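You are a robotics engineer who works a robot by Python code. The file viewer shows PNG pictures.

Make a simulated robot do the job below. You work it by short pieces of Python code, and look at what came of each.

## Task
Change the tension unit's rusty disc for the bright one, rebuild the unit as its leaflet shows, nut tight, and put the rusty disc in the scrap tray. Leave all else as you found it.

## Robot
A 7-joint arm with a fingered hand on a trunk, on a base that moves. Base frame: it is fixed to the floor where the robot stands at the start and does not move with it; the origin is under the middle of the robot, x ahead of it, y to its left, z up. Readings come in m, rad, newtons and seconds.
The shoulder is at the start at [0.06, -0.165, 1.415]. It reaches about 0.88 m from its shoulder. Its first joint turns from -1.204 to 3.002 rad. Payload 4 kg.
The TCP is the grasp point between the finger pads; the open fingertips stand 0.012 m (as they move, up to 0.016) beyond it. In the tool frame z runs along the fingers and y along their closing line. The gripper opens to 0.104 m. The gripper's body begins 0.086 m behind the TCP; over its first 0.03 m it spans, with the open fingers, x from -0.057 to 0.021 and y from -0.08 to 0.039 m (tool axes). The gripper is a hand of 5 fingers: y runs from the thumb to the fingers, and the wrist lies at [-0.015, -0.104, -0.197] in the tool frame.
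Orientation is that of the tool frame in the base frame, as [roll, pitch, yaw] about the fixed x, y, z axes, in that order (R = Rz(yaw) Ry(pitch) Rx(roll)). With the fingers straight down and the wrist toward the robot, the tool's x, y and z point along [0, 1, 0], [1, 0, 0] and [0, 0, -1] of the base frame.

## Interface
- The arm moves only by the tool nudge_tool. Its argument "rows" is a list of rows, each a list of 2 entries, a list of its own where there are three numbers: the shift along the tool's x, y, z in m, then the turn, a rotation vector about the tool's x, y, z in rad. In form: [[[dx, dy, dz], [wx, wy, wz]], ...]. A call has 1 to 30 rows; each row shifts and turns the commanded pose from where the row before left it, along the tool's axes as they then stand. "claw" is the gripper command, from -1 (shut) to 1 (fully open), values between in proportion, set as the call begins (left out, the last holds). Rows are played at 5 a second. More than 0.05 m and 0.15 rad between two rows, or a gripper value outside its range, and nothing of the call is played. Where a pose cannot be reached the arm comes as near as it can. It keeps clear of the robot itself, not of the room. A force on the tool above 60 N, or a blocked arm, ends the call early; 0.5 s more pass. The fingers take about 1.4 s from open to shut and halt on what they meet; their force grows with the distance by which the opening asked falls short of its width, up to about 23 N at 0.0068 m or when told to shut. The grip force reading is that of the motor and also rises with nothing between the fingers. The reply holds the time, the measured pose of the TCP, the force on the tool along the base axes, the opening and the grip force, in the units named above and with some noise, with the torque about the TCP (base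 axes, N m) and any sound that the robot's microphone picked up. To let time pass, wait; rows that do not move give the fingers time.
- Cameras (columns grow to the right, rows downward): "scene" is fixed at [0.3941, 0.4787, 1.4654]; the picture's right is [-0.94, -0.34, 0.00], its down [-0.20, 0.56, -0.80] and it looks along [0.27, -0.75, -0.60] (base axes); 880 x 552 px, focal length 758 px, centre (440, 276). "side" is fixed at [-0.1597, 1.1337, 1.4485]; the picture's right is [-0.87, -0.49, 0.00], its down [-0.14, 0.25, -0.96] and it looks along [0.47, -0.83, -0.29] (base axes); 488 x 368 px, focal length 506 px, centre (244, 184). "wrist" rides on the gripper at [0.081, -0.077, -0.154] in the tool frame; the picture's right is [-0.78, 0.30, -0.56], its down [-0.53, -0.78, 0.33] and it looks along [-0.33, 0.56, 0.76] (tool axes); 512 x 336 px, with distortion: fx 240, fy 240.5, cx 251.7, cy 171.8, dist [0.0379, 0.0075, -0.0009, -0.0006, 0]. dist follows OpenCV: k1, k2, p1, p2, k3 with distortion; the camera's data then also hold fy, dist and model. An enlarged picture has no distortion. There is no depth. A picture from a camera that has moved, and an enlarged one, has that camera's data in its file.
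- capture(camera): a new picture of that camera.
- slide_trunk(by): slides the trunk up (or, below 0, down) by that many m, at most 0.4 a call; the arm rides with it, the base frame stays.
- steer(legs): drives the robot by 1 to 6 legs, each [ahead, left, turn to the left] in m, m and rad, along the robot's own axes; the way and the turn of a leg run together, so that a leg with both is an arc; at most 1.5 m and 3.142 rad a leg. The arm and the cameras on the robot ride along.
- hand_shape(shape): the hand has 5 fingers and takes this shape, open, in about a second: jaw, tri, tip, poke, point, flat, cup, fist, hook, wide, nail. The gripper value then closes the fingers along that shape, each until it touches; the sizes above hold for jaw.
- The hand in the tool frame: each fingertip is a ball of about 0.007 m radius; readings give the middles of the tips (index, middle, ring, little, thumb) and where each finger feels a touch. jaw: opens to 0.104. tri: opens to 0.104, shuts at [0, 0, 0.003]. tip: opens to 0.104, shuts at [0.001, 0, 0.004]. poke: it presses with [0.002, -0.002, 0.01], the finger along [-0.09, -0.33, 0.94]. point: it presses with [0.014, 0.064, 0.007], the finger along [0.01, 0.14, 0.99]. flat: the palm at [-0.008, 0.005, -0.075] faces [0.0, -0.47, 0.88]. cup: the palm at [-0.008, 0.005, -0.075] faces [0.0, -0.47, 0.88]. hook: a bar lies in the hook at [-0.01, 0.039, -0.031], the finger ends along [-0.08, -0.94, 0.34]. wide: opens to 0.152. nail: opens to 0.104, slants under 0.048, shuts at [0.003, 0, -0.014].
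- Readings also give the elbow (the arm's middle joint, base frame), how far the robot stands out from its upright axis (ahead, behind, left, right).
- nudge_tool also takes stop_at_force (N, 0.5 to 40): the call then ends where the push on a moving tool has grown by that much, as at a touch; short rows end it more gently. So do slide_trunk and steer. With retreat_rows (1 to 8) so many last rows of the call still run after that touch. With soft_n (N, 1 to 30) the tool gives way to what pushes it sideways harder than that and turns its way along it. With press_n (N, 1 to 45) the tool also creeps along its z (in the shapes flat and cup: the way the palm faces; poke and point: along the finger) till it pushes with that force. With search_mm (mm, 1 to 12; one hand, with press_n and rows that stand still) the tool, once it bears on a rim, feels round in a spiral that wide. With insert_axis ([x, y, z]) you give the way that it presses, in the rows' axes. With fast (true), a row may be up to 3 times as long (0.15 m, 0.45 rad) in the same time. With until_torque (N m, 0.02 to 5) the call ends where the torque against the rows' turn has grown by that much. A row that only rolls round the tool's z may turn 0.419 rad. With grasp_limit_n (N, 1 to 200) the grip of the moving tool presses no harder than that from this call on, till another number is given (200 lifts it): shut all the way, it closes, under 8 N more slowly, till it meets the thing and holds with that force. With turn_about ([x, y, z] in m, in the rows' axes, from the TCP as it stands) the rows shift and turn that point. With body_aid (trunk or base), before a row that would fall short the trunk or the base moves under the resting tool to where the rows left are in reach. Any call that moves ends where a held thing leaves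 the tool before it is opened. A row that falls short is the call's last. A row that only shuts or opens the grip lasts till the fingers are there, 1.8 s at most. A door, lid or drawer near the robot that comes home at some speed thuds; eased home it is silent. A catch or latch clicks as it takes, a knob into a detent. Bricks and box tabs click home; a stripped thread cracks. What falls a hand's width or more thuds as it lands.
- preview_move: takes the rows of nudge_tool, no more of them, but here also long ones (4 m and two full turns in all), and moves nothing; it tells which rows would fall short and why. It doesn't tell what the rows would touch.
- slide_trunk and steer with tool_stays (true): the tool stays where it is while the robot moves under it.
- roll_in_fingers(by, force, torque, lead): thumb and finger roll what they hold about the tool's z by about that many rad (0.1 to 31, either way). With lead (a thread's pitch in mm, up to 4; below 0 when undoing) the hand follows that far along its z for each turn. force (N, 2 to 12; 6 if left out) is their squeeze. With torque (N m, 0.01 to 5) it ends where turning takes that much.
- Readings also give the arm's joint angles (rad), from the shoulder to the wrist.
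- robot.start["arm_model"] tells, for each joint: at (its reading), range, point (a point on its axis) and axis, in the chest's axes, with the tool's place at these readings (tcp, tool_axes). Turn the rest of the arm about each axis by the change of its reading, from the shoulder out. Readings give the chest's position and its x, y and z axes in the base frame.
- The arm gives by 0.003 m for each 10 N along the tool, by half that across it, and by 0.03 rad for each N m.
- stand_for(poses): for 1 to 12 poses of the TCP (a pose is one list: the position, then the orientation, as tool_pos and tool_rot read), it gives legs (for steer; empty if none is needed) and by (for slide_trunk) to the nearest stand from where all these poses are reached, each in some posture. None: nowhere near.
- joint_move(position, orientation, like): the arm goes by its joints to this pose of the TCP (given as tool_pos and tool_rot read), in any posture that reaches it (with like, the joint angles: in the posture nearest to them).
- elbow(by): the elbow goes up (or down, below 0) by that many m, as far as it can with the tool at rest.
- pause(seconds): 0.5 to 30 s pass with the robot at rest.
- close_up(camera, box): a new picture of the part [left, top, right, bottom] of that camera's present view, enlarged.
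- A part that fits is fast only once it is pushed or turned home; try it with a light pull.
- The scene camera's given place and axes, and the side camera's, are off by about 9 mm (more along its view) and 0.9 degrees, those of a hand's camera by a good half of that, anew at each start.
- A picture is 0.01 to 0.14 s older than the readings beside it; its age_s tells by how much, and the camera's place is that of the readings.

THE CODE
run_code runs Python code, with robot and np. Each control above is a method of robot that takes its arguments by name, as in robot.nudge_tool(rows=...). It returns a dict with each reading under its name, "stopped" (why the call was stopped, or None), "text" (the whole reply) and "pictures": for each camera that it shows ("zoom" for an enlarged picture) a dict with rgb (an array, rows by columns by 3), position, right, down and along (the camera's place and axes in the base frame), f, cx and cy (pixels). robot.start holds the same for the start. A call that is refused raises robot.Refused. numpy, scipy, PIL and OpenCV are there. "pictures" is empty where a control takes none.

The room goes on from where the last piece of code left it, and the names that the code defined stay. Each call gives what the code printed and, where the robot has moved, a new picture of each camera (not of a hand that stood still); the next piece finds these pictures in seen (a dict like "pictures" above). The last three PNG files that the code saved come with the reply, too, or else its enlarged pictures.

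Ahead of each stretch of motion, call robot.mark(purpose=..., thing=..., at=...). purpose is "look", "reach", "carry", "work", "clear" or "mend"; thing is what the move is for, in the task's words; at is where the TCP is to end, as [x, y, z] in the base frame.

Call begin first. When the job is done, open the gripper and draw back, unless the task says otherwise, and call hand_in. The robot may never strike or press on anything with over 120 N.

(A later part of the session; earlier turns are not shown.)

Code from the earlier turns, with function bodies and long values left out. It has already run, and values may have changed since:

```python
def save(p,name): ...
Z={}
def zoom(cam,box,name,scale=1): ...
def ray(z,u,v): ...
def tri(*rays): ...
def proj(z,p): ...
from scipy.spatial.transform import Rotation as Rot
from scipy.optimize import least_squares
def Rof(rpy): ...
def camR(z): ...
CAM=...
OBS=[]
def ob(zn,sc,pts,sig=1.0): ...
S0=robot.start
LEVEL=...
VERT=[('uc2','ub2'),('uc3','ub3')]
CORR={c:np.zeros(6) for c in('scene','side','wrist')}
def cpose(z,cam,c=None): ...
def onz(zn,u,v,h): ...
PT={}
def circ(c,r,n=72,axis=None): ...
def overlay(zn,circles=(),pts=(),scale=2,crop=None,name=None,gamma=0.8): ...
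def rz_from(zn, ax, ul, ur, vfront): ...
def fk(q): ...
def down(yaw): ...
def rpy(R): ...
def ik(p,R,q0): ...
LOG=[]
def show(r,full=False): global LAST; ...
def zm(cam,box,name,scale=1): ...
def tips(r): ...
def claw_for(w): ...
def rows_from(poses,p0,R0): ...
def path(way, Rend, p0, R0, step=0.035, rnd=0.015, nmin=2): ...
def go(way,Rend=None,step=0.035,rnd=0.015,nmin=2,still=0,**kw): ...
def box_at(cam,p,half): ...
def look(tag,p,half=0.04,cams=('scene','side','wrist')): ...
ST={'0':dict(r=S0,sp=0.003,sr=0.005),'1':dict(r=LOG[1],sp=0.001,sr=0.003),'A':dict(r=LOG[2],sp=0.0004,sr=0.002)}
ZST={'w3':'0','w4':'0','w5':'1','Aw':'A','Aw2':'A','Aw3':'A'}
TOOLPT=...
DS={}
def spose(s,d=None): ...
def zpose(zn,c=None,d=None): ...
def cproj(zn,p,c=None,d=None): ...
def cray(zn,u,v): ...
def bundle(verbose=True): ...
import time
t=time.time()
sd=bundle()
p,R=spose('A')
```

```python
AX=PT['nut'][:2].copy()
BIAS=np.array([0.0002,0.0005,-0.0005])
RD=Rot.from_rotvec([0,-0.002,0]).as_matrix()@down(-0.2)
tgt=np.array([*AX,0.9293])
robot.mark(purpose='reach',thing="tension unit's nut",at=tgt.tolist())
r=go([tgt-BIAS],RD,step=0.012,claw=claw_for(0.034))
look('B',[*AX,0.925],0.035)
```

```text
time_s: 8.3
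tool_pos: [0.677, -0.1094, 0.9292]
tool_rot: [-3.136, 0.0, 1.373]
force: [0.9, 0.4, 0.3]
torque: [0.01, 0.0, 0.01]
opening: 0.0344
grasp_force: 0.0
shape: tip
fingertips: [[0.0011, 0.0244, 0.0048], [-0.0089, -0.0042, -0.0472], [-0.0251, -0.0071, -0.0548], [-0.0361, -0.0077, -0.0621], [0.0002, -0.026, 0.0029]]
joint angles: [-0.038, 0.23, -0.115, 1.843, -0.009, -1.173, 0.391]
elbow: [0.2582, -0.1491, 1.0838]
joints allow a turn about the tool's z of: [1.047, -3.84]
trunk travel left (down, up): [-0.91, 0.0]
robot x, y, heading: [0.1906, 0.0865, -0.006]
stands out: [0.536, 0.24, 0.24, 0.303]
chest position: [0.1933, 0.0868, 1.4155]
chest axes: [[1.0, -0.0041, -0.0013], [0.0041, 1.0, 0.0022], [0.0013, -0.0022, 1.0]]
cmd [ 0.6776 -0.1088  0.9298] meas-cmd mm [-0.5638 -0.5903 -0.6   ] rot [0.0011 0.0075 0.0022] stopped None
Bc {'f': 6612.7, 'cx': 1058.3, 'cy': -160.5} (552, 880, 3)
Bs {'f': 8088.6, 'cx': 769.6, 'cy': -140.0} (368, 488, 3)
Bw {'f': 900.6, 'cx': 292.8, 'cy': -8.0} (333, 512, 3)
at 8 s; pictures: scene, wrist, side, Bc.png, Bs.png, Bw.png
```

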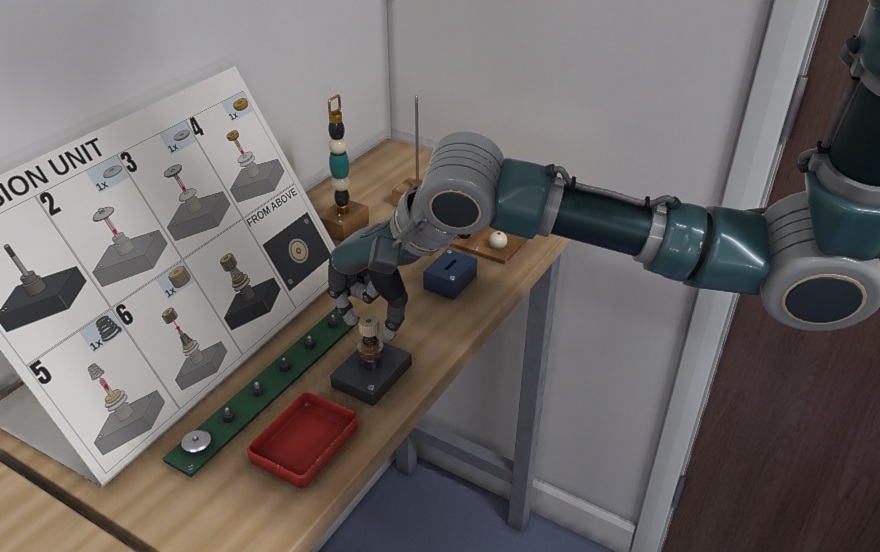

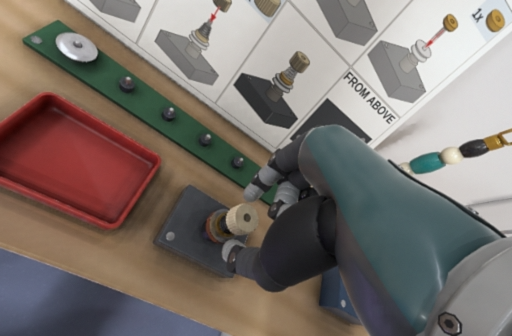

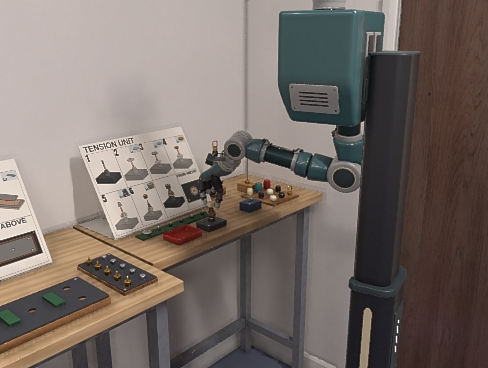

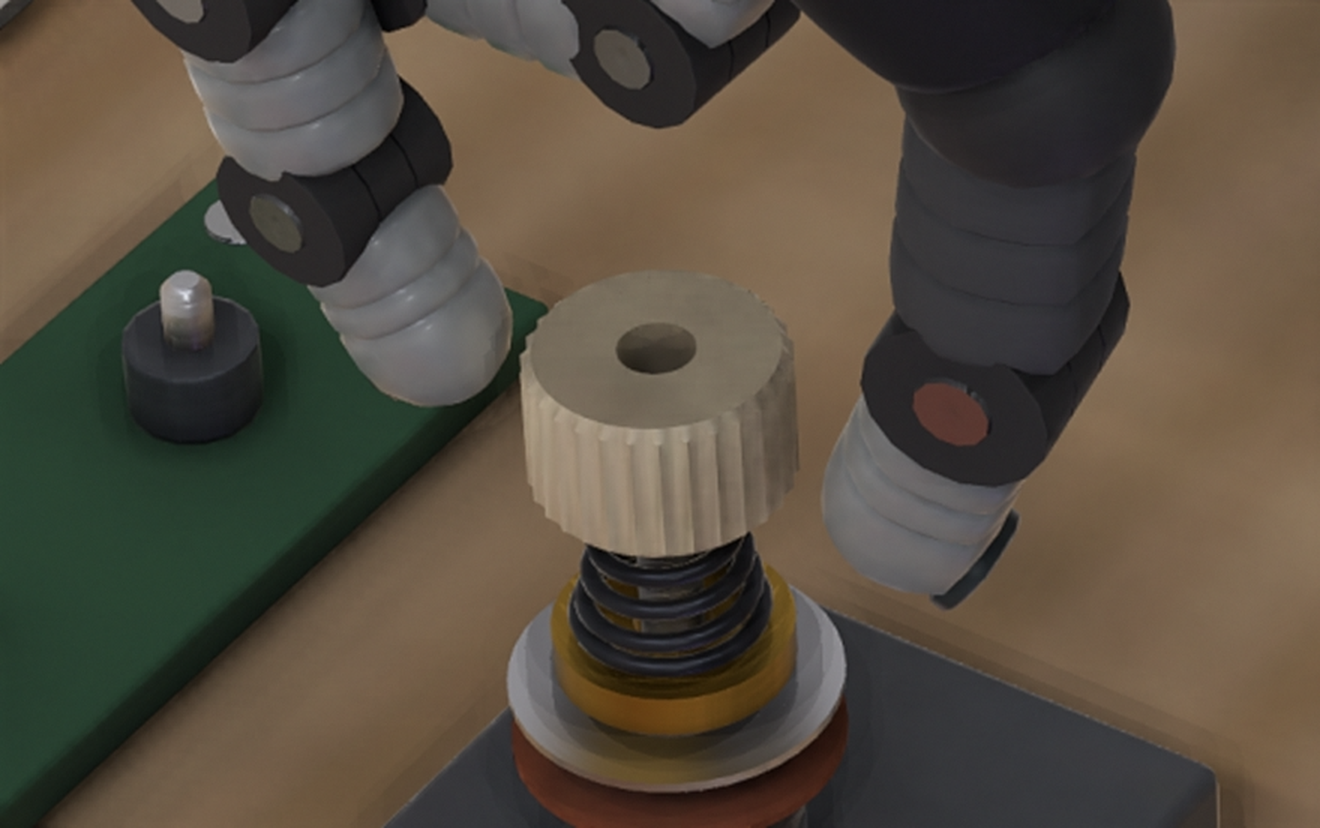

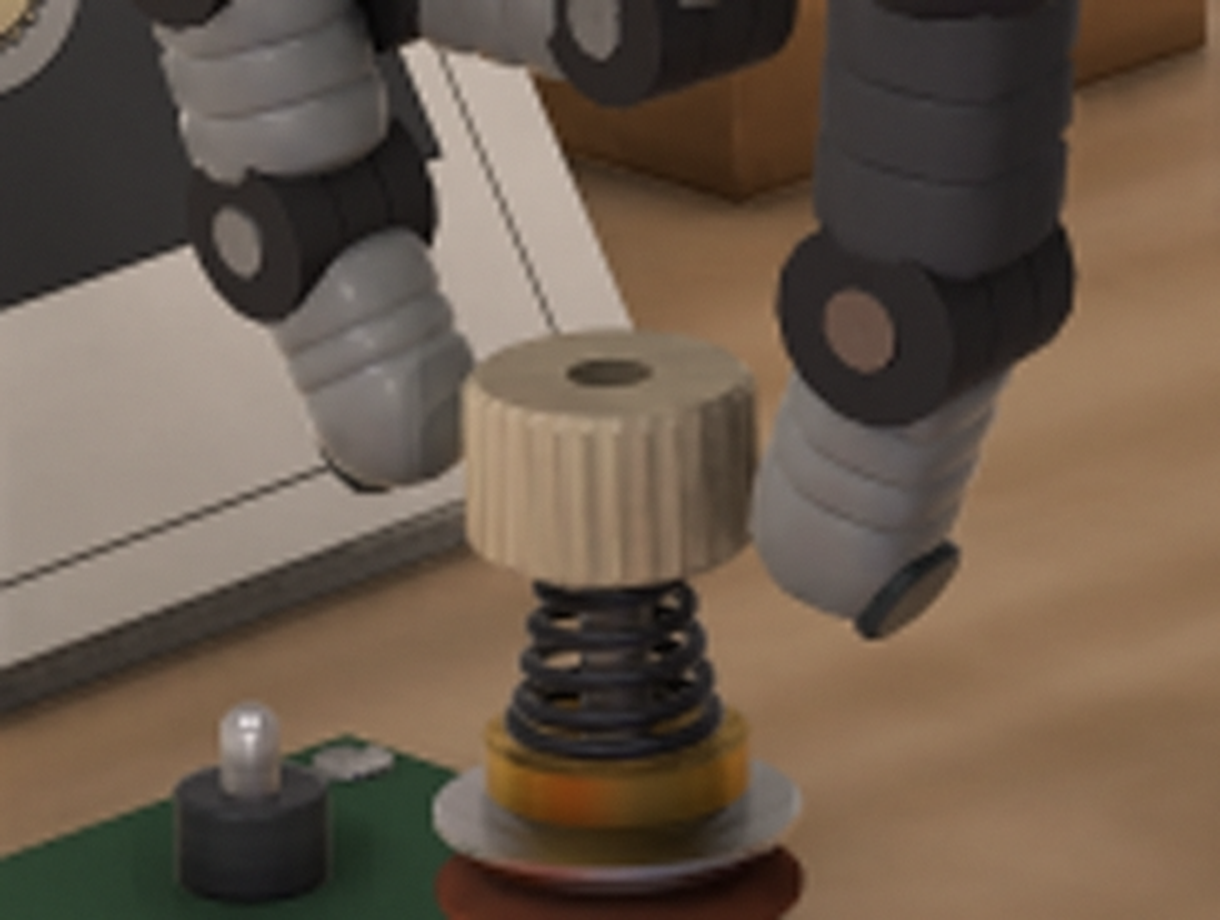

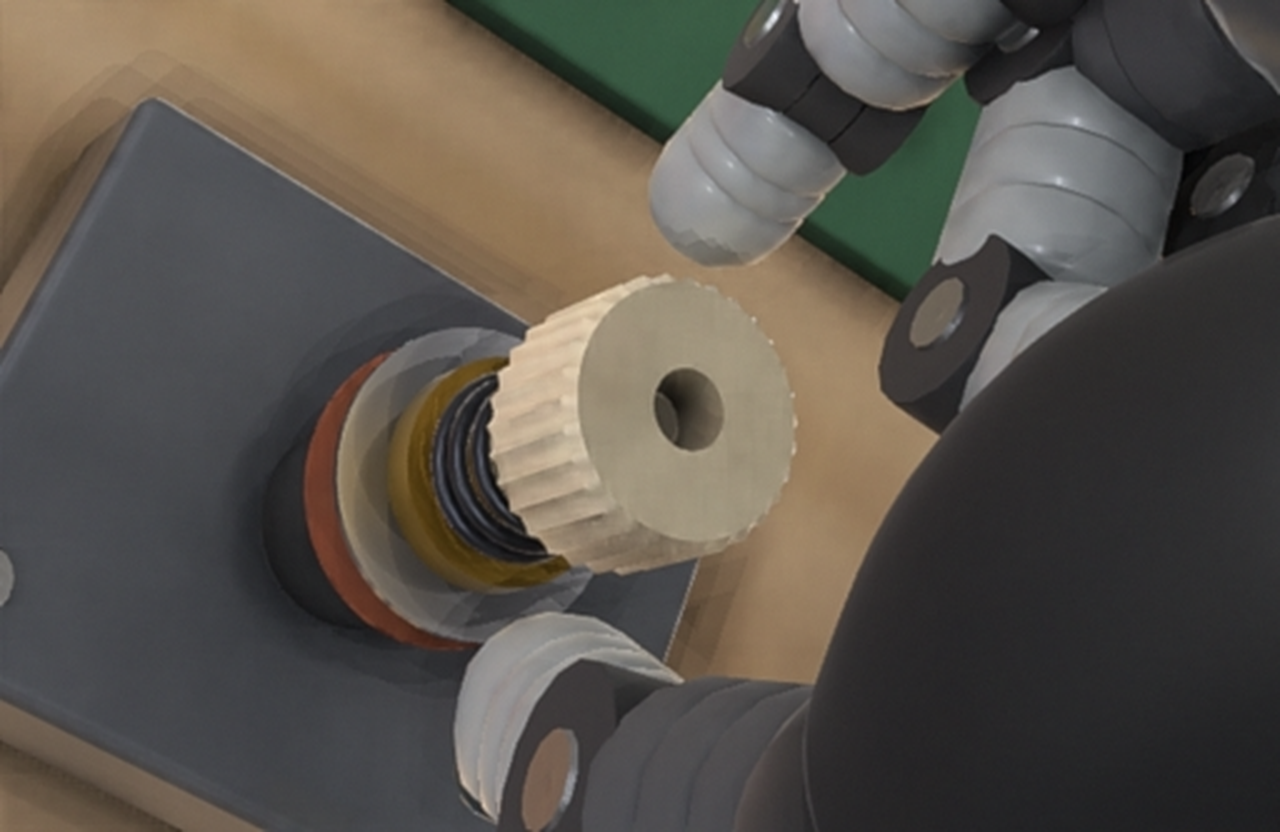

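```python
def addstate(s,zns,sp=0.0005,sr=0.002):
    ST[s]=dict(r={k:v for k,v in LAST.items() if k!='pictures'},sp=sp,sr=sr)
    for zn in zns: ZST[zn]=s
addstate('B',['Bw'])
ob('Bc',1.5,dict(Bhm=(622,59),Bhi=(276,222),Bht=(951,414),nut=(656,347),p6=(185,280)),1.2)
ob('Bs',2.5,dict(Bhi=(238,242),Bht=(860,330),nut=(609,371),p6=(250,707)),1.2)
ob('Bw',2.5,dict(Bhm=(937,312),Bht=(549,780),nut=(689,409)),0.8)
ob('Aw4',2,dict(nut=(555,302)),1.5); ZST['Aw4']='A'
HM=np.array([-0.0021,0.0033,-0.0305])
TOOLPT['Bhm']=('B',HM,0.0001);TOOLPT['Ahm']=('A',HM,0.0001)
sd=bundle()
p,R=spose('B'); print(p,PT['nut'])
for n in ['nut','Bhi','Bht','Bhm']: print(n,R.T@(PT[n]-p))
```

```text
cost 48.8838813610172 419
{'scene': array([0.    , 0.0009, 0.0039, 0.0147, 0.0099, 0.0013]), 'side': array([-0.0015,  0.0026, -0.0046, -0.0013, -0.006 ,  0.0006]), 'wrist': array([ 0.0038, -0.0007,  0.0013,  0.0045,  0.0051,  0.0005])}
{'0': array([ 0.0011, -0.0011, -0.0007, -0.0003, -0.0008, -0.001 ]), '1': array([0.0001, 0.    , 0.0001, 0.0015, 0.001 , 0.0004]), 'A': array([ 0.0001,  0.0003, -0.    , -0.0007, -0.0008, -0.0006]), 'B': array([-0.0002, -0.0005,  0.0001, -0.0003,  0.0002,  0.0005])}
  big ('c2', 'uc2') [-1.1772  1.6826]
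  big ('Bw', 'Bhm') [1.5047 1.5716]
[ 0.6768 -0.1099  0.9293] [ 0.6776 -0.1083  0.9324]
nut [ 0.0018  0.0005 -0.0031]
Bhi [ 0.0099  0.0334 -0.0088]
Bht [ 0.0094 -0.0346 -0.016 ]
Bhm [-0.0011  0.0038 -0.0305]
at 8 s; pictures: none, as the robot has not moved
```

```python
Ps=[];Rs=[]
for i in range(8):
    w=robot.capture(camera='wrist')['pictures']['wrist']; Ps.append(w['position']); Rs.append(w['along'])
print(np.array(Ps),np.array(Rs))
for zn,s in ZST.items():
    r=ST[s]['r']; R=Rof(r['tool_rot']); print(zn,R.T@(Z[zn]['position']-np.array(r['tool_pos'])),R.T@Z[zn]['along'],R.T@Z[zn]['right'])
```

```text
[[ 0.619  -0.0139  1.0825]
 [ 0.619  -0.0139  1.0825]
 [ 0.619  -0.0139  1.0825]
 [ 0.619  -0.0139  1.0825]
 [ 0.619  -0.0139  1.0825]
 [ 0.619  -0.0139  1.0825]
 [ 0.619  -0.0139  1.0825]
 [ 0.619  -0.0139  1.0825]] [[ 0.4764 -0.4374 -0.7627]
 [ 0.4764 -0.4374 -0.7627]
 [ 0.4764 -0.4374 -0.7627]
 [ 0.4764 -0.4374 -0.7627]
 [ 0.4764 -0.4374 -0.7627]
 [ 0.4764 -0.4374 -0.7627]
 [ 0.4764 -0.4374 -0.7627]
 [ 0.4764 -0.4374 -0.7627]]
w3 [ 0.0808 -0.0769 -0.1535] [-0.3355  0.5558  0.7606] [-0.7766  0.2938 -0.5572]
w4 [ 0.0808 -0.0769 -0.1535] [-0.3355  0.5558  0.7606] [-0.7766  0.2938 -0.5572]
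w5 [ 0.0792 -0.0762 -0.1533] [-0.3336  0.5572  0.7604] [-0.7767  0.2946 -0.5568]
Aw [ 0.0805 -0.0778 -0.1545] [-0.3328  0.5561  0.7615] [-0.7763  0.2969 -0.5561]
Aw2 [ 0.0805 -0.0778 -0.1545] [-0.3328  0.5561  0.7615] [-0.7763  0.2969 -0.5561]
Aw3 [ 0.0805 -0.0778 -0.1545] [-0.3328  0.5561  0.7615] [-0.7763  0.2969 -0.5561]
Bw [ 0.0822 -0.0765 -0.1529] [-0.3353  0.5573  0.7596] [-0.7747  0.2957 -0.559 ]
Aw4 [ 0.0805 -0.0778 -0.1545] [-0.3328  0.5561  0.7615] [-0.7763  0.2969 -0.5561]
at 8 s; pictures: none, as the robot has not moved
```

```python
MOUNTS=[(Z[zn],ST[s]['r']) for zn,s in (('w3','0'),('w5','1'),('Aw','A'),('Bw','B'))]
def mount():
    global MP,MR
    MR=Rot.from_matrix([Rof(r['tool_rot']).T@camR(z) for z,r in MOUNTS]).mean().as_matrix()
    MP=np.mean([(camR(z)@MR.T).T@(np.array(z['position'])-r['tool_pos']) for z,r in MOUNTS],0)
mount(); print(MP,MR.T)
def toolpose(z):
    R=camR(z)@MR.T; return np.array(z['position'])-R@MP,R
for z,r in MOUNTS:
    p,R=toolpose(z); print(p,r['tool_pos'],np.round(rpy(R),4),r['tool_rot'])
for s,zn in (('0','w3'),('1','w5'),('A','Aw'),('B','Bw')):
    p,R=toolpose(Z[zn]); ST[s]['r']=dict(ST[s]['r'],tool_pos=p.tolist(),tool_rot=rpy(R)); DS[s]=np.zeros(6)
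for s in 'AB': ST[s]['sp']=0.0003;ST[s]['sr']=0.001
sd=bundle()
for s in 'AB':
    p,R=spose(s); print(p,PT['nut'])
    for n in ['nut',s+'hi',s+'ht',s+'hm']: print(n,R.T@(PT[n]-p))
```

```text
[ 0.0807 -0.0769 -0.1535] [[-0.7761  0.2952 -0.5572]
 [-0.5347 -0.7765  0.3333]
 [-0.3343  0.5566  0.7605]]
[ 0.3003 -0.4732  1.0398] [0.3005, -0.4731, 1.0399] [-3.1409 -0.0019  1.571 ] [-3.141, -0.002, 1.573]
[ 0.49   -0.3855  1.0398] [0.4893, -0.3841, 1.0401] [ 3.1411 -0.002   1.5658] [3.142, -0.001, 1.566]
[ 0.6787 -0.1086  0.9552] [0.6797, -0.1089, 0.9544] [-3.1368 -0.0001  1.3742] [-3.138, 0.001, 1.373]
[ 0.6778 -0.1082  0.9287] [0.677, -0.1094, 0.9292] [-3.1365  0.002   1.374 ] [-3.136, 0.0, 1.373]
cost 29.07680741570247 419
{'scene': array([0.0007, 0.0011, 0.0037, 0.0147, 0.0093, 0.0007]), 'side': array([-0.0002,  0.0025, -0.005 , -0.0014, -0.0068,  0.0006]), 'wrist': array([ 0.0034, -0.0005,  0.0008,  0.005 ,  0.0063,  0.0003])}
{'0': array([ 0.0014, -0.0014, -0.0007,  0.0005,  0.0003, -0.0003]), '1': array([-0.0001,  0.0003,  0.    ,  0.0012,  0.0004,  0.0002]), 'A': array([ 0.0003,  0.0003, -0.0003, -0.0003, -0.0001, -0.    ]), 'B': array([-0.0003, -0.0004,  0.0004,  0.0001, -0.0001,  0.    ])}
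  big ('c2', 'uc2') [-1.1979  1.6124]
[ 0.679  -0.1083  0.9549] [ 0.6774 -0.1079  0.9325]
nut [ 0.0001 -0.0016  0.0223]
Ahi [ 0.0085  0.0355 -0.0091]
Aht [ 0.0083 -0.0368 -0.0158]
Ahm [-0.0021  0.0033 -0.0305]
[ 0.6775 -0.1086  0.9291] [ 0.6774 -0.1079  0.9325]
nut [ 0.0007 -0.0003 -0.0034]
Bhi [ 0.0088  0.0326 -0.0091]
Bht [ 0.0082 -0.0354 -0.0163]
Bhm [-0.0021  0.0033 -0.0305]
at 8 s; pictures: none, as the robot has not moved
```

```python
robot.mark(purpose='work',thing="tension unit's nut",at=[float(AX[0]),float(AX[1]),0.936])
r=show(robot.roll_in_fingers(by=-12.6,force=8,lead=-1.0))
look('C',[*AX,0.925],0.035)
```

```text
time_s: 62.4
tool_pos: [0.6784, -0.1086, 0.9332]
tool_rot: [3.134, 0.005, -1.737]
force: [0.7, 0.5, 0.4]
mean force: [-0.39, -0.36, -0.26]
torque: [0.01, 0.0, 0.01]
opening: 0.0253
grasp_force: 0.1
shape: tip
fingertips: [[0.0003, 0.0203, 0.0054], [-0.009, -0.0046, -0.0485], [-0.025, -0.0067, -0.0561], [-0.0361, -0.0077, -0.0621], [0.0004, -0.0215, 0.0026]]
joint angles: [0.864, 0.473, -1.073, 0.969, 1.339, -1.874, -2.56]
elbow: [0.4915, -0.2142, 1.2219]
trunk travel left (down, up): [-0.91, 0.0]
robot x, y, heading: [0.1906, 0.0865, -0.006]
stands out: [0.655, 0.24, 0.24, 0.384]
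chest position: [0.196, 0.0867, 1.4163]
chest axes: [[1.0, -0.0041, -0.0028], [0.0041, 1.0, 0.0024], [0.0028, -0.0024, 1.0]]
fingers rolled: -12.601
strokes: 5
Cc {'f': 6602.3, 'cx': 1058.6, 'cy': -158.5} (552, 880, 3)
Cs {'f': 8088.6, 'cx': 769.6, 'cy': -140.0} (368, 488, 3)
Cw {'f': 920.0, 'cx': 299.0, 'cy': -15.3} (333, 512, 3)
at 62 s; pictures: scene, wrist, side, Cc.png, Cs.png, Cw.png
```

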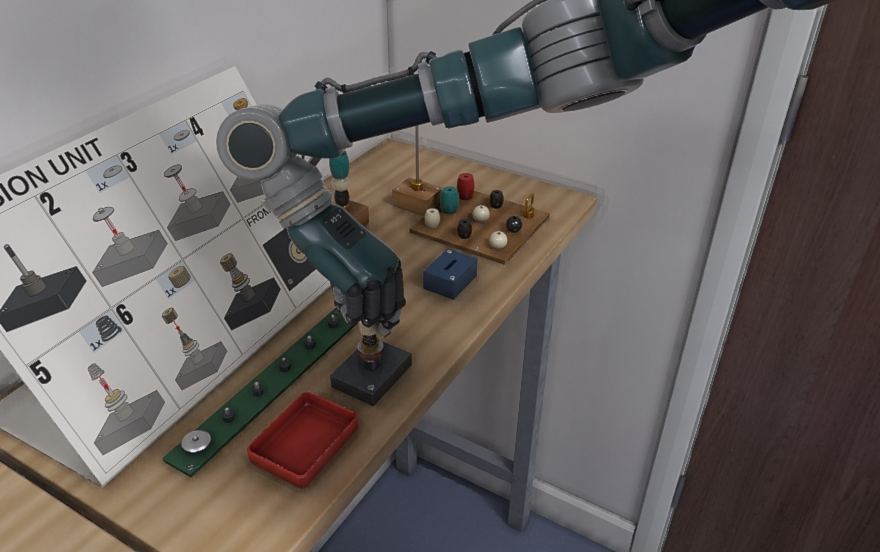

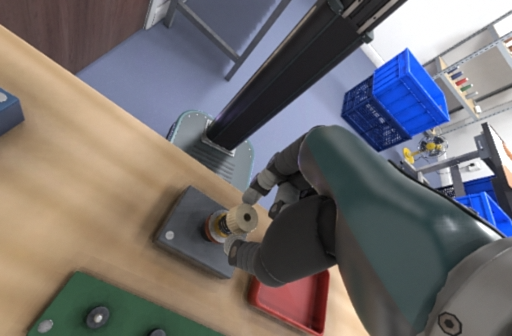

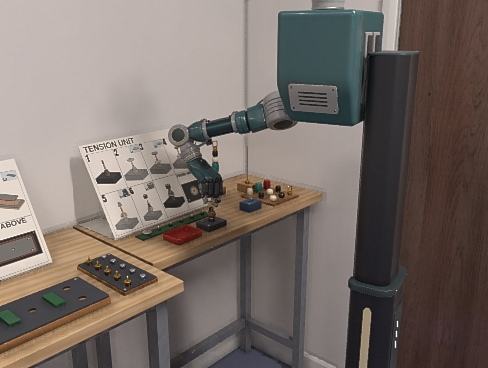

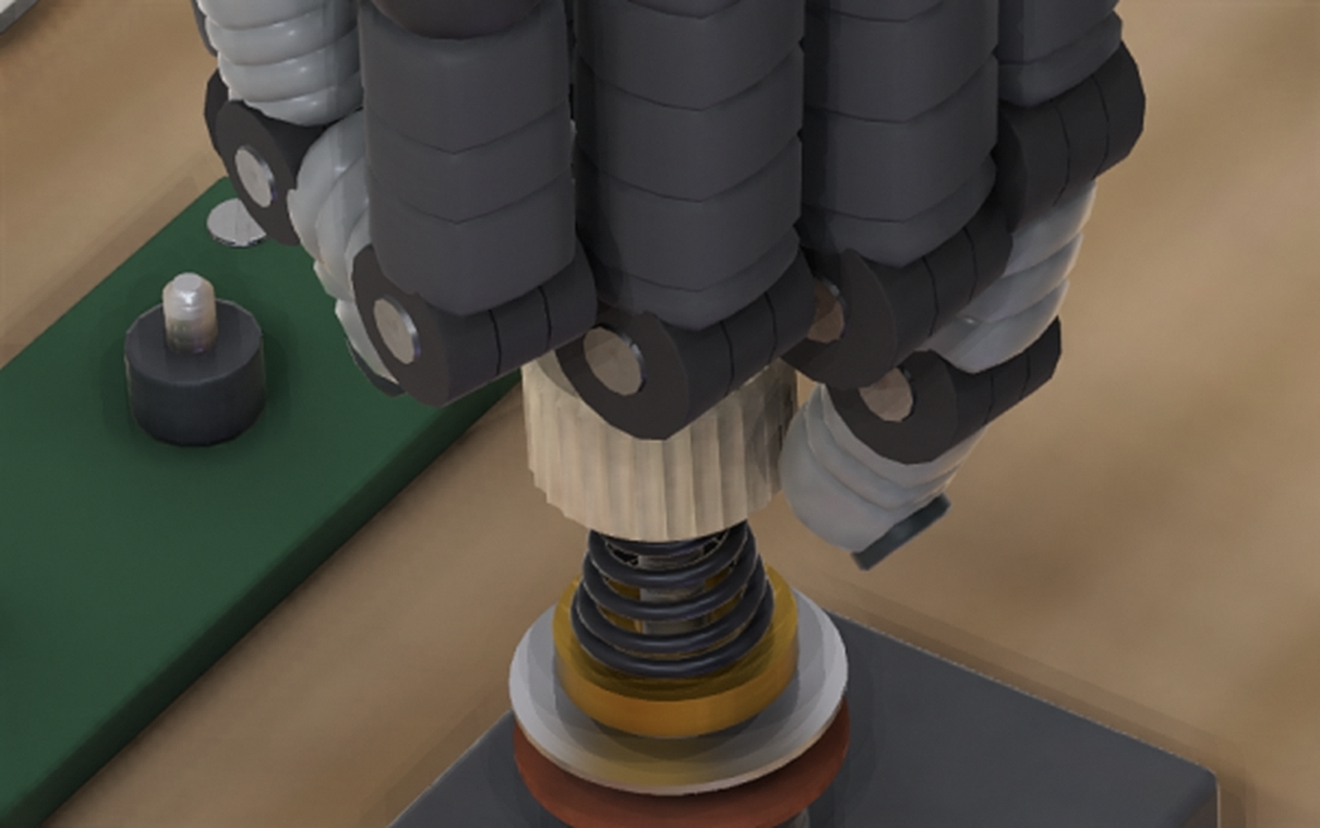

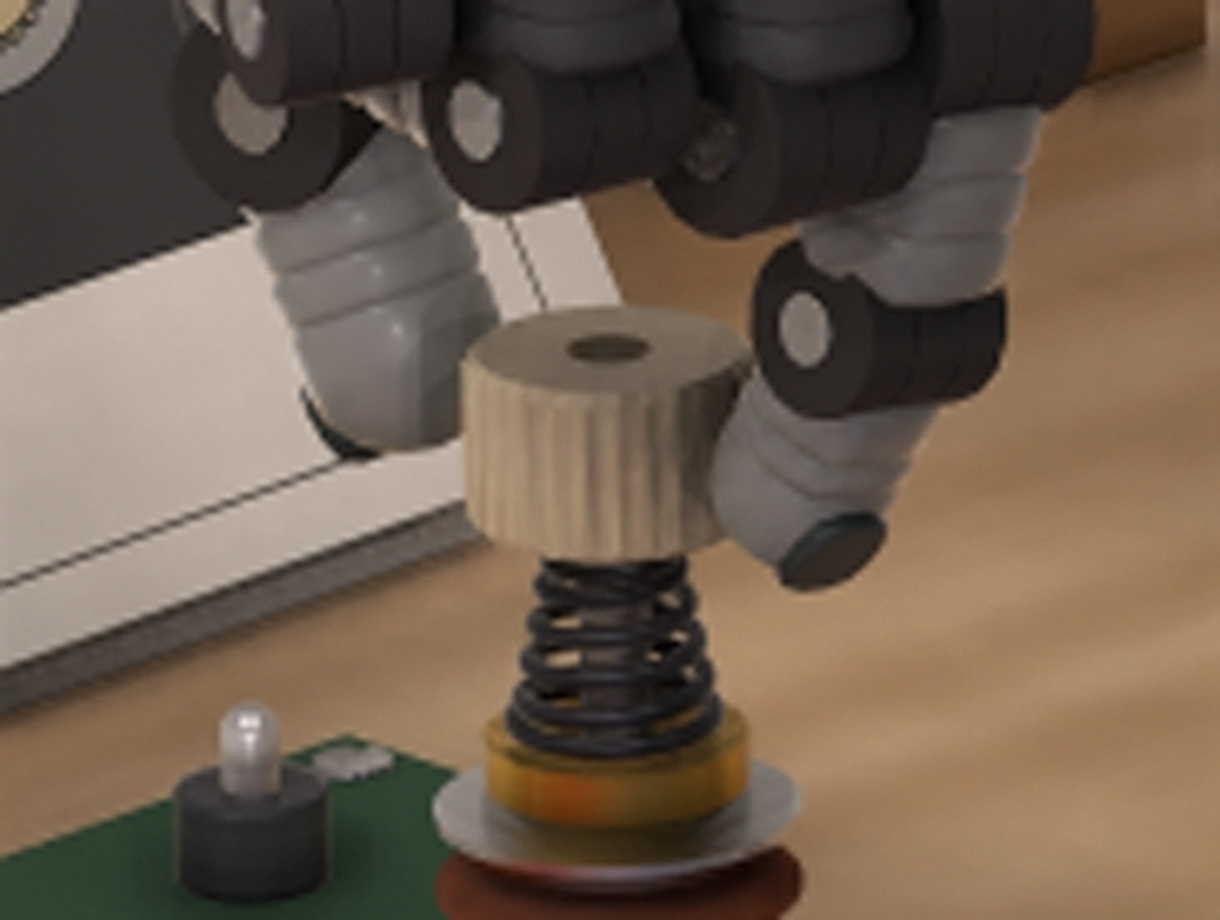

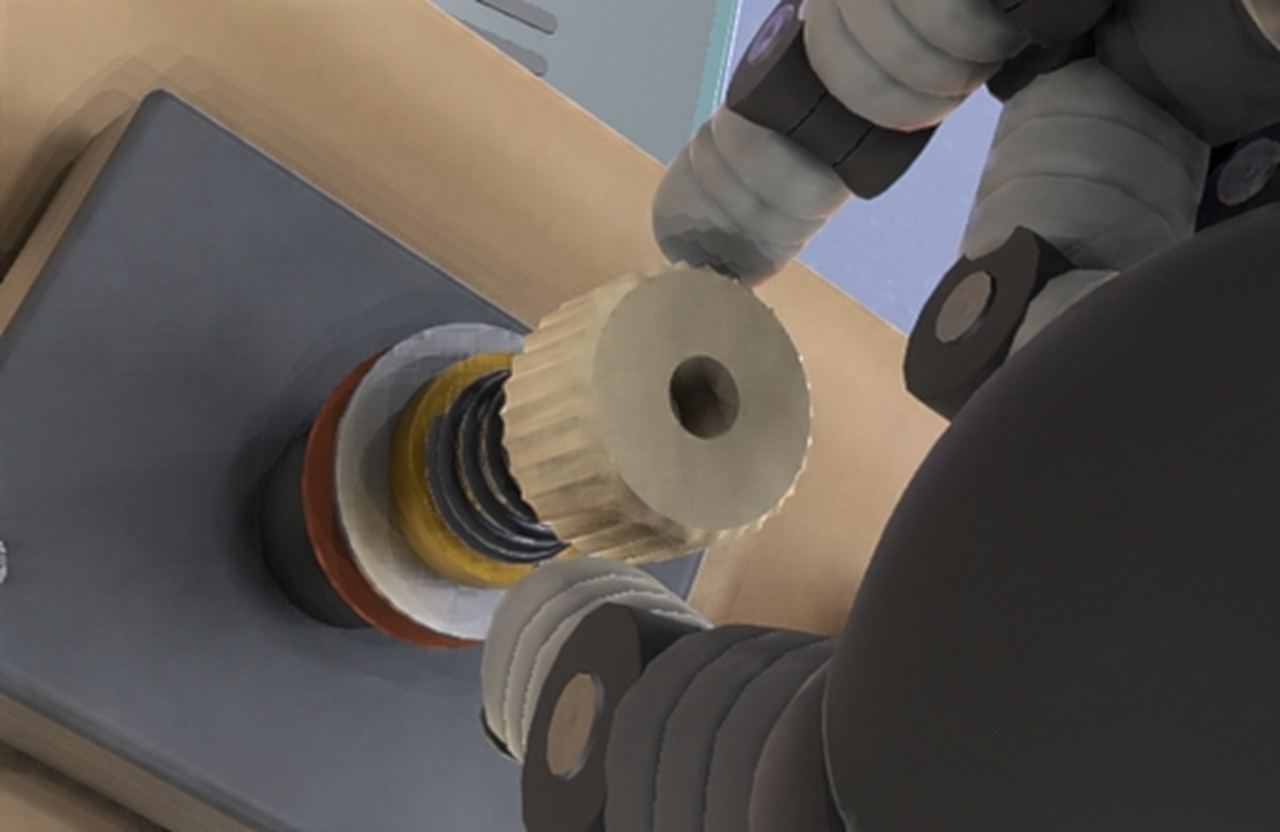

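```python
zm('wrist',[20,180,260,336],'Cw2',2.5)
def addstate(s,zns,sp=0.0004,sr=0.0012):
    p,R=toolpose(Z[zns[0]])
    ST[s]=dict(r=dict(tool_pos=p.tolist(),tool_rot=rpy(R),fingertips=LAST['fingertips']),sp=sp,sr=sr)
    for zn in zns: ZST[zn]=s
addstate('C',['Cw','Cw2'],sp=0.0006,sr=0.002)
MOUNTS.append((Z['Cw'],LOG[-1]))
for n in ['p6','p5','ss2','uc3','us']: print(n,cproj('Cw2',PT[n])*2.5)
print(ST['C'])
```

```text
Cw2 {'f': 521.8, 'cx': 489.0, 'cy': -17.7} (333, 512, 3)
p6 [425.8222 736.7185]
p5 [741.7864 863.2128]
ss2 [155.8349 766.8586]
uc3 [892.1375  35.5731]
us [1183.2392  261.6491]
{'r': {'tool_pos': [0.6776563440080542, -0.11000559700407216, 0.9330149844888109], 'tool_rot': [3.1339743594917, 0.004510013664594359, -1.7343406455981931], 'fingertips': [[0.0003, 0.0203, 0.0054], [-0.009, -0.0046, -0.0485], [-0.025, -0.0067, -0.0561], [-0.0361, -0.0077, -0.0621], [0.0004, -0.0215, 0.0026]]}, 'sp': 0.0006, 'sr': 0.002}
at 62 s; pictures: Cw2.png
```

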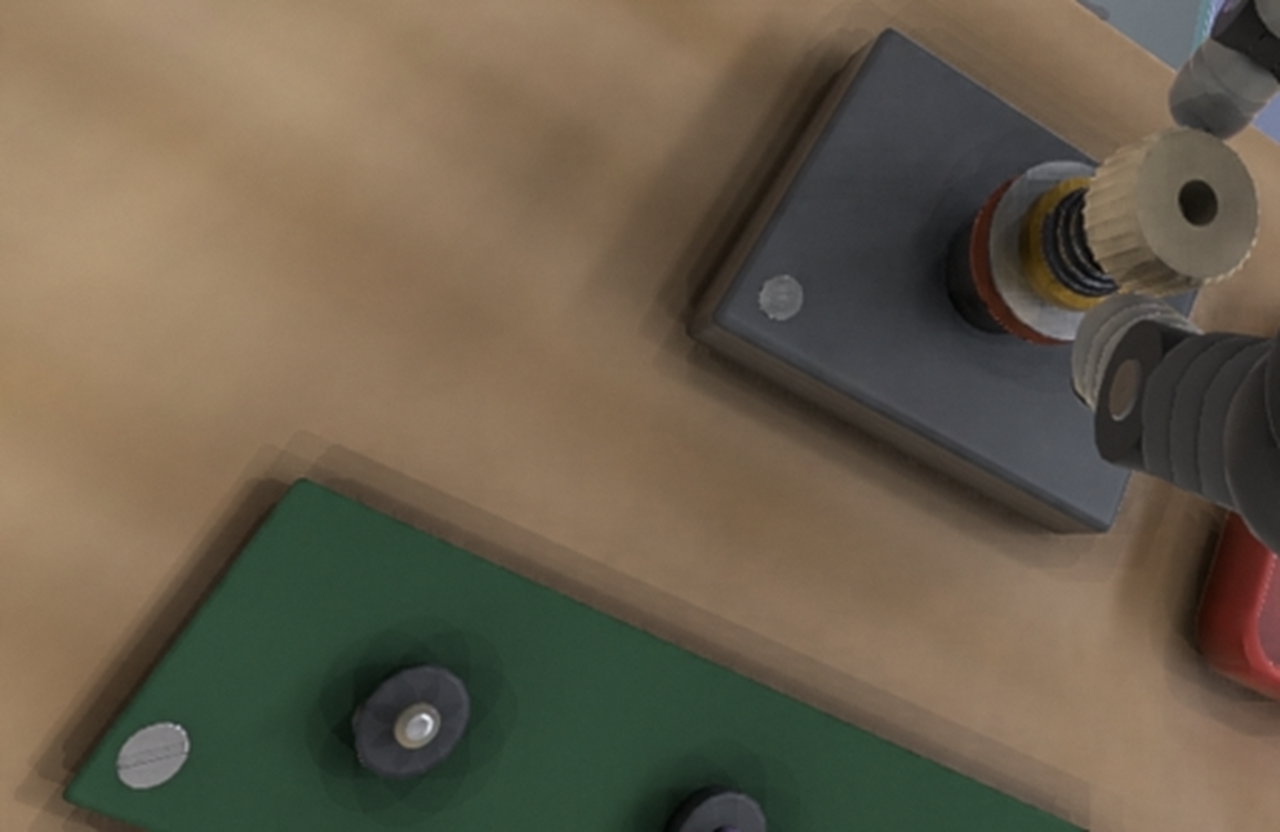

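```python
ob('Cw2',2.5,dict(p6=(418,726),ss2=(153,755),nutC=(1197,203)),0.8)
ob('Cw2',2.5,dict(uc3=(890,31),uc1=(1108,527)),1.5)
ob('Cw',2.5,dict(nutC=(704,397)),0.8); ob('Cs',2.5,dict(nutC=(609,348),p6=(250,707)),1.2)
VERT.append(('nut','nutC'))
sd=bundle()
for s,n in (('B','nut'),('C','nutC')):
    p,R=spose(s); print(p,rpy(R),PT[n],R.T@(PT[n]-p))
for n in ['p1','p3','p6']: print(n,PT[n],sd[n])
```

```text
cost 32.091703608909086 443
{'scene': array([0.0003, 0.0008, 0.0042, 0.0143, 0.0099, 0.    ]), 'side': array([-0.0004,  0.0019, -0.0044, -0.0018, -0.0066, -0.0002]), 'wrist': array([ 0.0036, -0.0006,  0.001 ,  0.0041,  0.0054, -0.0001])}
{'0': array([ 0.0014, -0.0015, -0.0006,  0.0005, -0.0002, -0.0001]), '1': array([-0.0001,  0.0002, -0.    ,  0.0013,  0.0002,  0.0001]), 'A': array([ 0.0002,  0.0001, -0.0005, -0.0002, -0.0001, -0.0001]), 'B': array([-0.0005, -0.0005,  0.0003,  0.0001, -0.0001,  0.    ]), 'C': array([ 0.0006,  0.0007,  0.0003, -0.0001, -0.0002,  0.0001])}
[ 0.6773 -0.1087  0.929 ] [-3.1365563696413616, 0.0019448823053689335, 1.374038820936007] [ 0.6772 -0.1083  0.9322] [ 0.0005 -0.0002 -0.0032]
[ 0.6783 -0.1093  0.9333] [3.134207990127455, 0.004429996669780056, -1.7342012974773016] [ 0.6772 -0.1084  0.9341] [-0.0007  0.0012 -0.0007]
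p1 [0.8033 0.0547 0.87  ] [0.0007 0.0007 0.0007]
p3 [ 0.7846 -0.0355  0.87  ] [0.0006 0.0006 0.0007]
p6 [ 0.7563 -0.171   0.8701] [0.0005 0.0006 0.0007]
at 62 s; pictures: none, as the robot has not moved
```

```python
robot.mark(purpose='work',thing="tension unit's nut",at=[float(AX[0]),float(AX[1]),0.934])
r=robot.nudge_tool(rows=[[[0,0,0.0028],[0,0,0]]]); print(r['tool_pos'])
r=show(robot.roll_in_fingers(by=-15.4,force=8,lead=-1.0))
look('D',[*AX,0.925],0.035)
```

```text
[0.6772, -0.1087, 0.9299]
time_s: 124.1
tool_pos: [0.678, -0.1092, 0.9401]
tool_rot: [3.128, 0.017, -1.389]
force: [0.5, 0.2, -0.1]
torque: [-0.02, -0.02, -0.01]
opening: 0.0143
grasp_force: 8.3
shape: tip
fingertips: [[0.0001, 0.0153, 0.0048], [-0.0077, -0.0021, -0.0595], [-0.0245, -0.0042, -0.0655], [-0.0373, -0.0065, -0.0711], [-0.0012, -0.0174, 0.0032]]
touch: [[0.0, 0.01, 0.0038], -, -, -, [0.0002, -0.0121, 0.0032]]
joint angles: [0.969, 0.475, -1.318, 1.021, 1.368, -1.88, -2.787]
elbow: [0.5075, -0.2142, 1.2412]
trunk travel left (down, up): [-0.908, 0.002]
robot x, y, heading: [0.1906, 0.0865, -0.006]
stands out: [0.654, 0.24, 0.24, 0.38]
chest position: [0.1947, 0.0862, 1.4146]
chest axes: [[1.0, -0.0039, -0.0029], [0.0039, 1.0, 0.0023], [0.0029, -0.0023, 1.0]]
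fingers rolled: -12.915
strokes: 5
stopped: it has come off its thread and is still held
Dc {'f': 6602.3, 'cx': 1060.8, 'cy': -157.6} (552, 880, 3)
Ds {'f': 8088.6, 'cx': 771.2, 'cy': -138.4} (368, 488, 3)
Dw {'f': 943.7, 'cx': 316.7, 'cy': -30.0} (333, 512, 3)
at 124 s; pictures: scene, wrist, side, Dc.png, Ds.png, Dw.png
```

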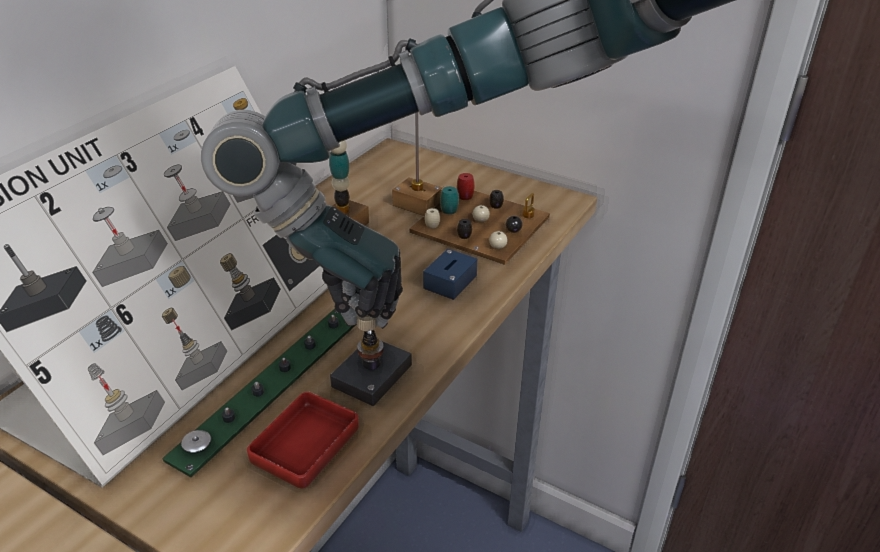

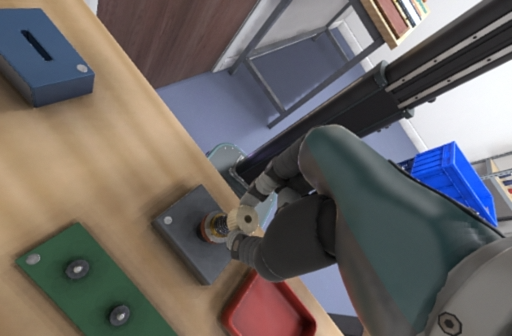

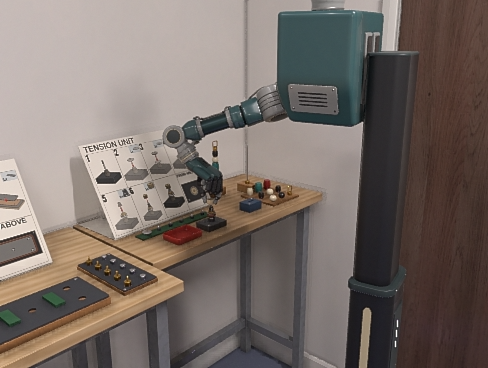

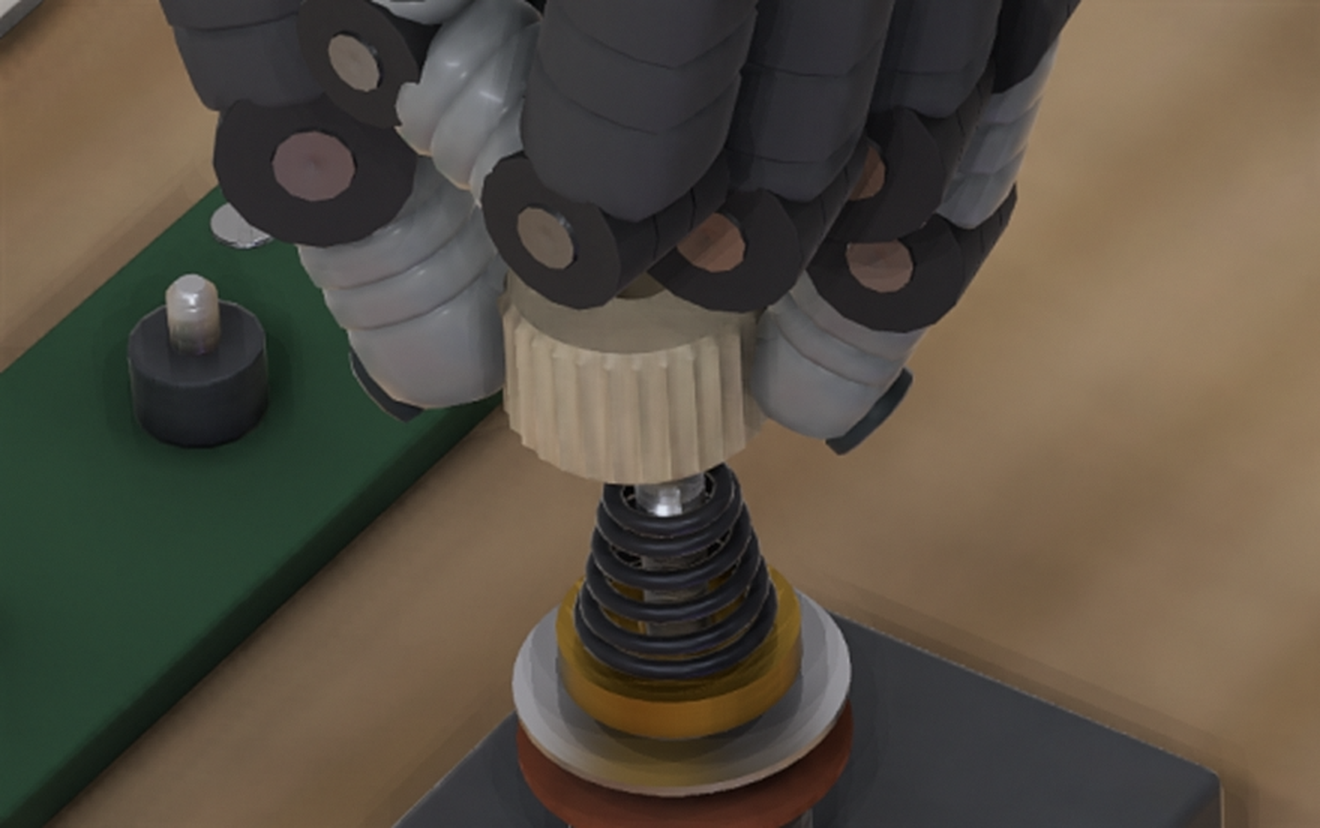

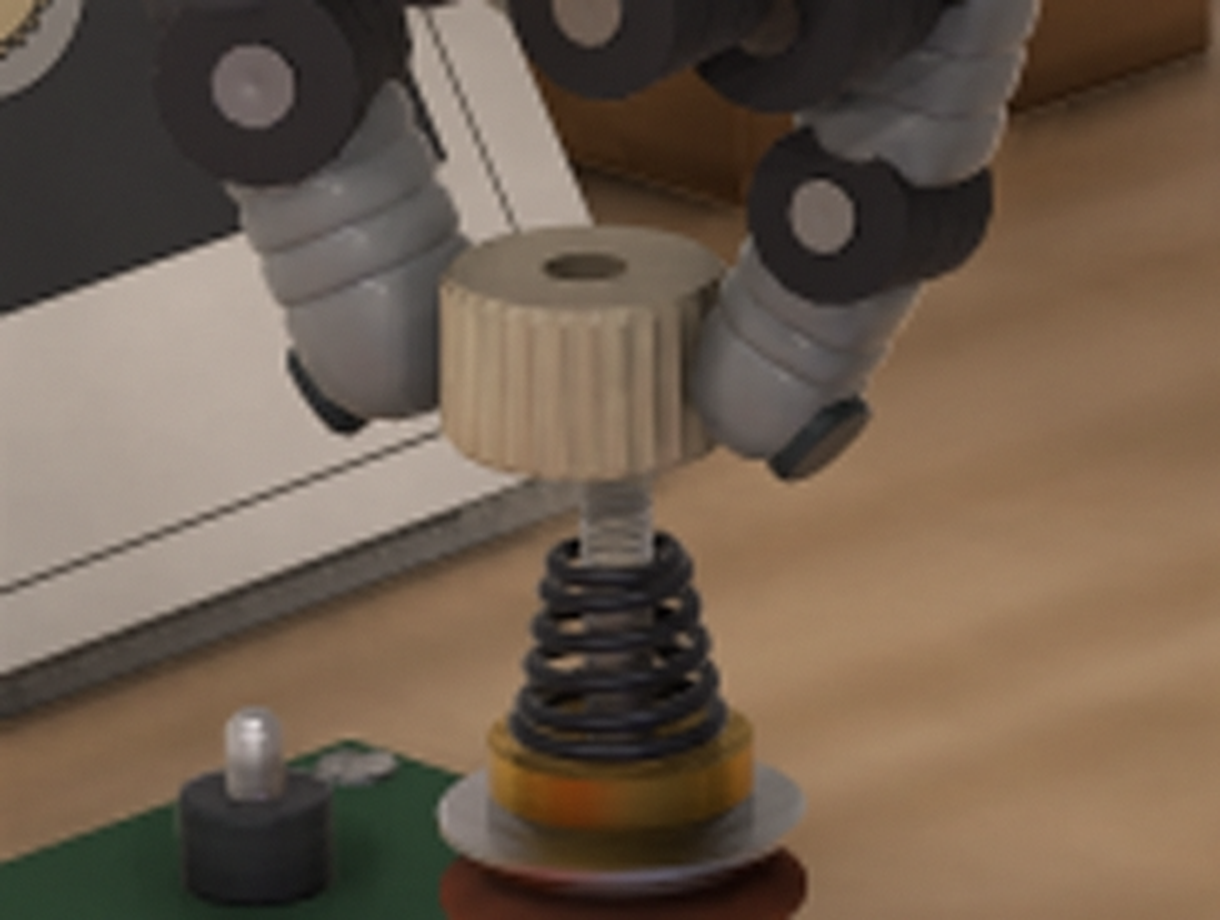

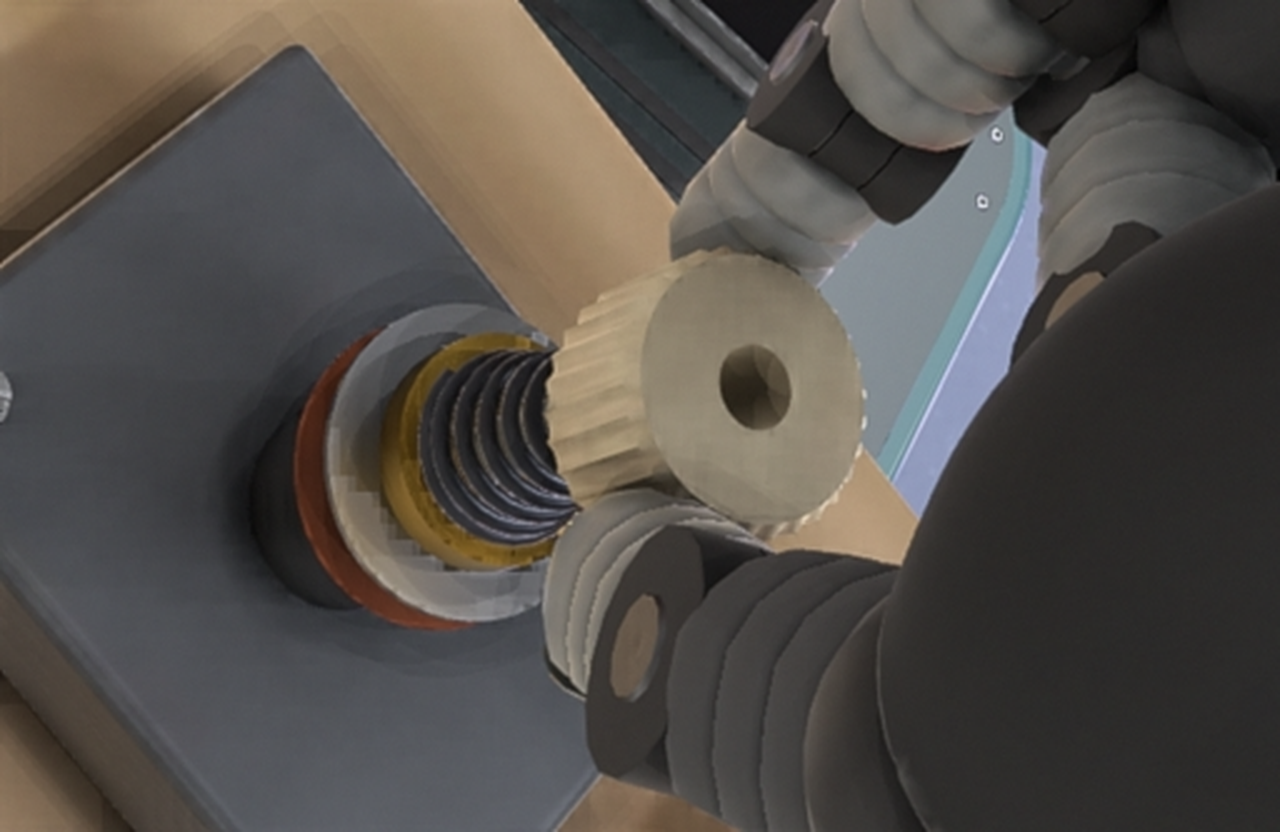

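```python
def local(s,obs,prior=None,verbose=True):
    # obs: {zoom:(scale,{name:(u,v)})}; fixed cameras and old landmarks stay; solves hand offset and the new points
    O=[(zn,n,u/sc,v/sc) for zn,(sc,d) in obs.items() for n,(u,v) in d.items()]
    new=sorted({o[1] for o in O if o[1] not in PT}); x0=[np.zeros(6)]
    for n in new: x0.append(tri(*[cray(o[0],o[2],o[3]) for o in O if o[1]==n])[0])
    def res(x):
        r=[x[:6]/np.array([0.0006]*3+[0.0015]*3)]
        for zn,n,u,v in O:
            p=PT[n] if n in PT else x[6+3*new.index(n):9+3*new.index(n)]
            r.append((cproj(zn,p,None,x[:6] if zn in ZST else None)-[u,v])/0.8)
        return np.concatenate(r)
    so=least_squares(res,np.concatenate(x0),x_scale=0.001); DS[s]=so.x[:6].copy(); out={n:so.x[6+3*i:9+3*i].copy() for i,n in enumerate(new)}
    p,R=spose(s)
    if verbose:
        print('hand',p,'off',DS[s],'res',np.round(so.fun[6:],1))
        for n in new: print(n,out[n],'tool',R.T@(out[n]-p))
    return out
mount()
zm('wrist',[0,200,230,336],'Dw2',2.5)
addstate('D',['Dw','Dw2'])
for n in ['p6','p5','ss2']: print(n,cproj('Dw2',PT[n])*2.5)
o=local('D',{'Dw':(2.5,dict(n=(755,386),uc3=(300,47))),'Ds':(2.5,dict(n=(586,266)))})
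for nm,a in dict(sp_top=(547,694,567),sp_bot=(509,727,759)).items(): print(nm,rz_from('Ds',PT['nut'],*[x/2.5 for x in a]))
for nm,a in dict(sp_top=(600,742,520),sp_bot=(576,778,680)).items(): print(nm,rz_from('Dc',PT['nut'],*[x/1.5 for x in a]))
```

```text
Dw2 {'f': 561.2, 'cx': 561.7, 'cy': -53.8} (333, 512, 3)
p6 [421.2759 415.1869]
p5 [665.77   687.9916]
ss2 [175.9948 355.4668]
hand [ 0.6789 -0.1079  0.9396] off [ 0.     -0.0002  0.     -0.0002  0.0002  0.    ] res [-0.   0.2 -0.1 -0.3  0.2 -0. ]
n [ 0.6787 -0.1071  0.9414] tool [-0.0009  0.     -0.0018]
sp_top [0.0058 0.9184]
sp_bot [0.0086 0.9034]
sp_top [0.006  0.9186]
sp_bot [0.0086 0.903 ]
at 124 s; pictures: Dw2.png
```

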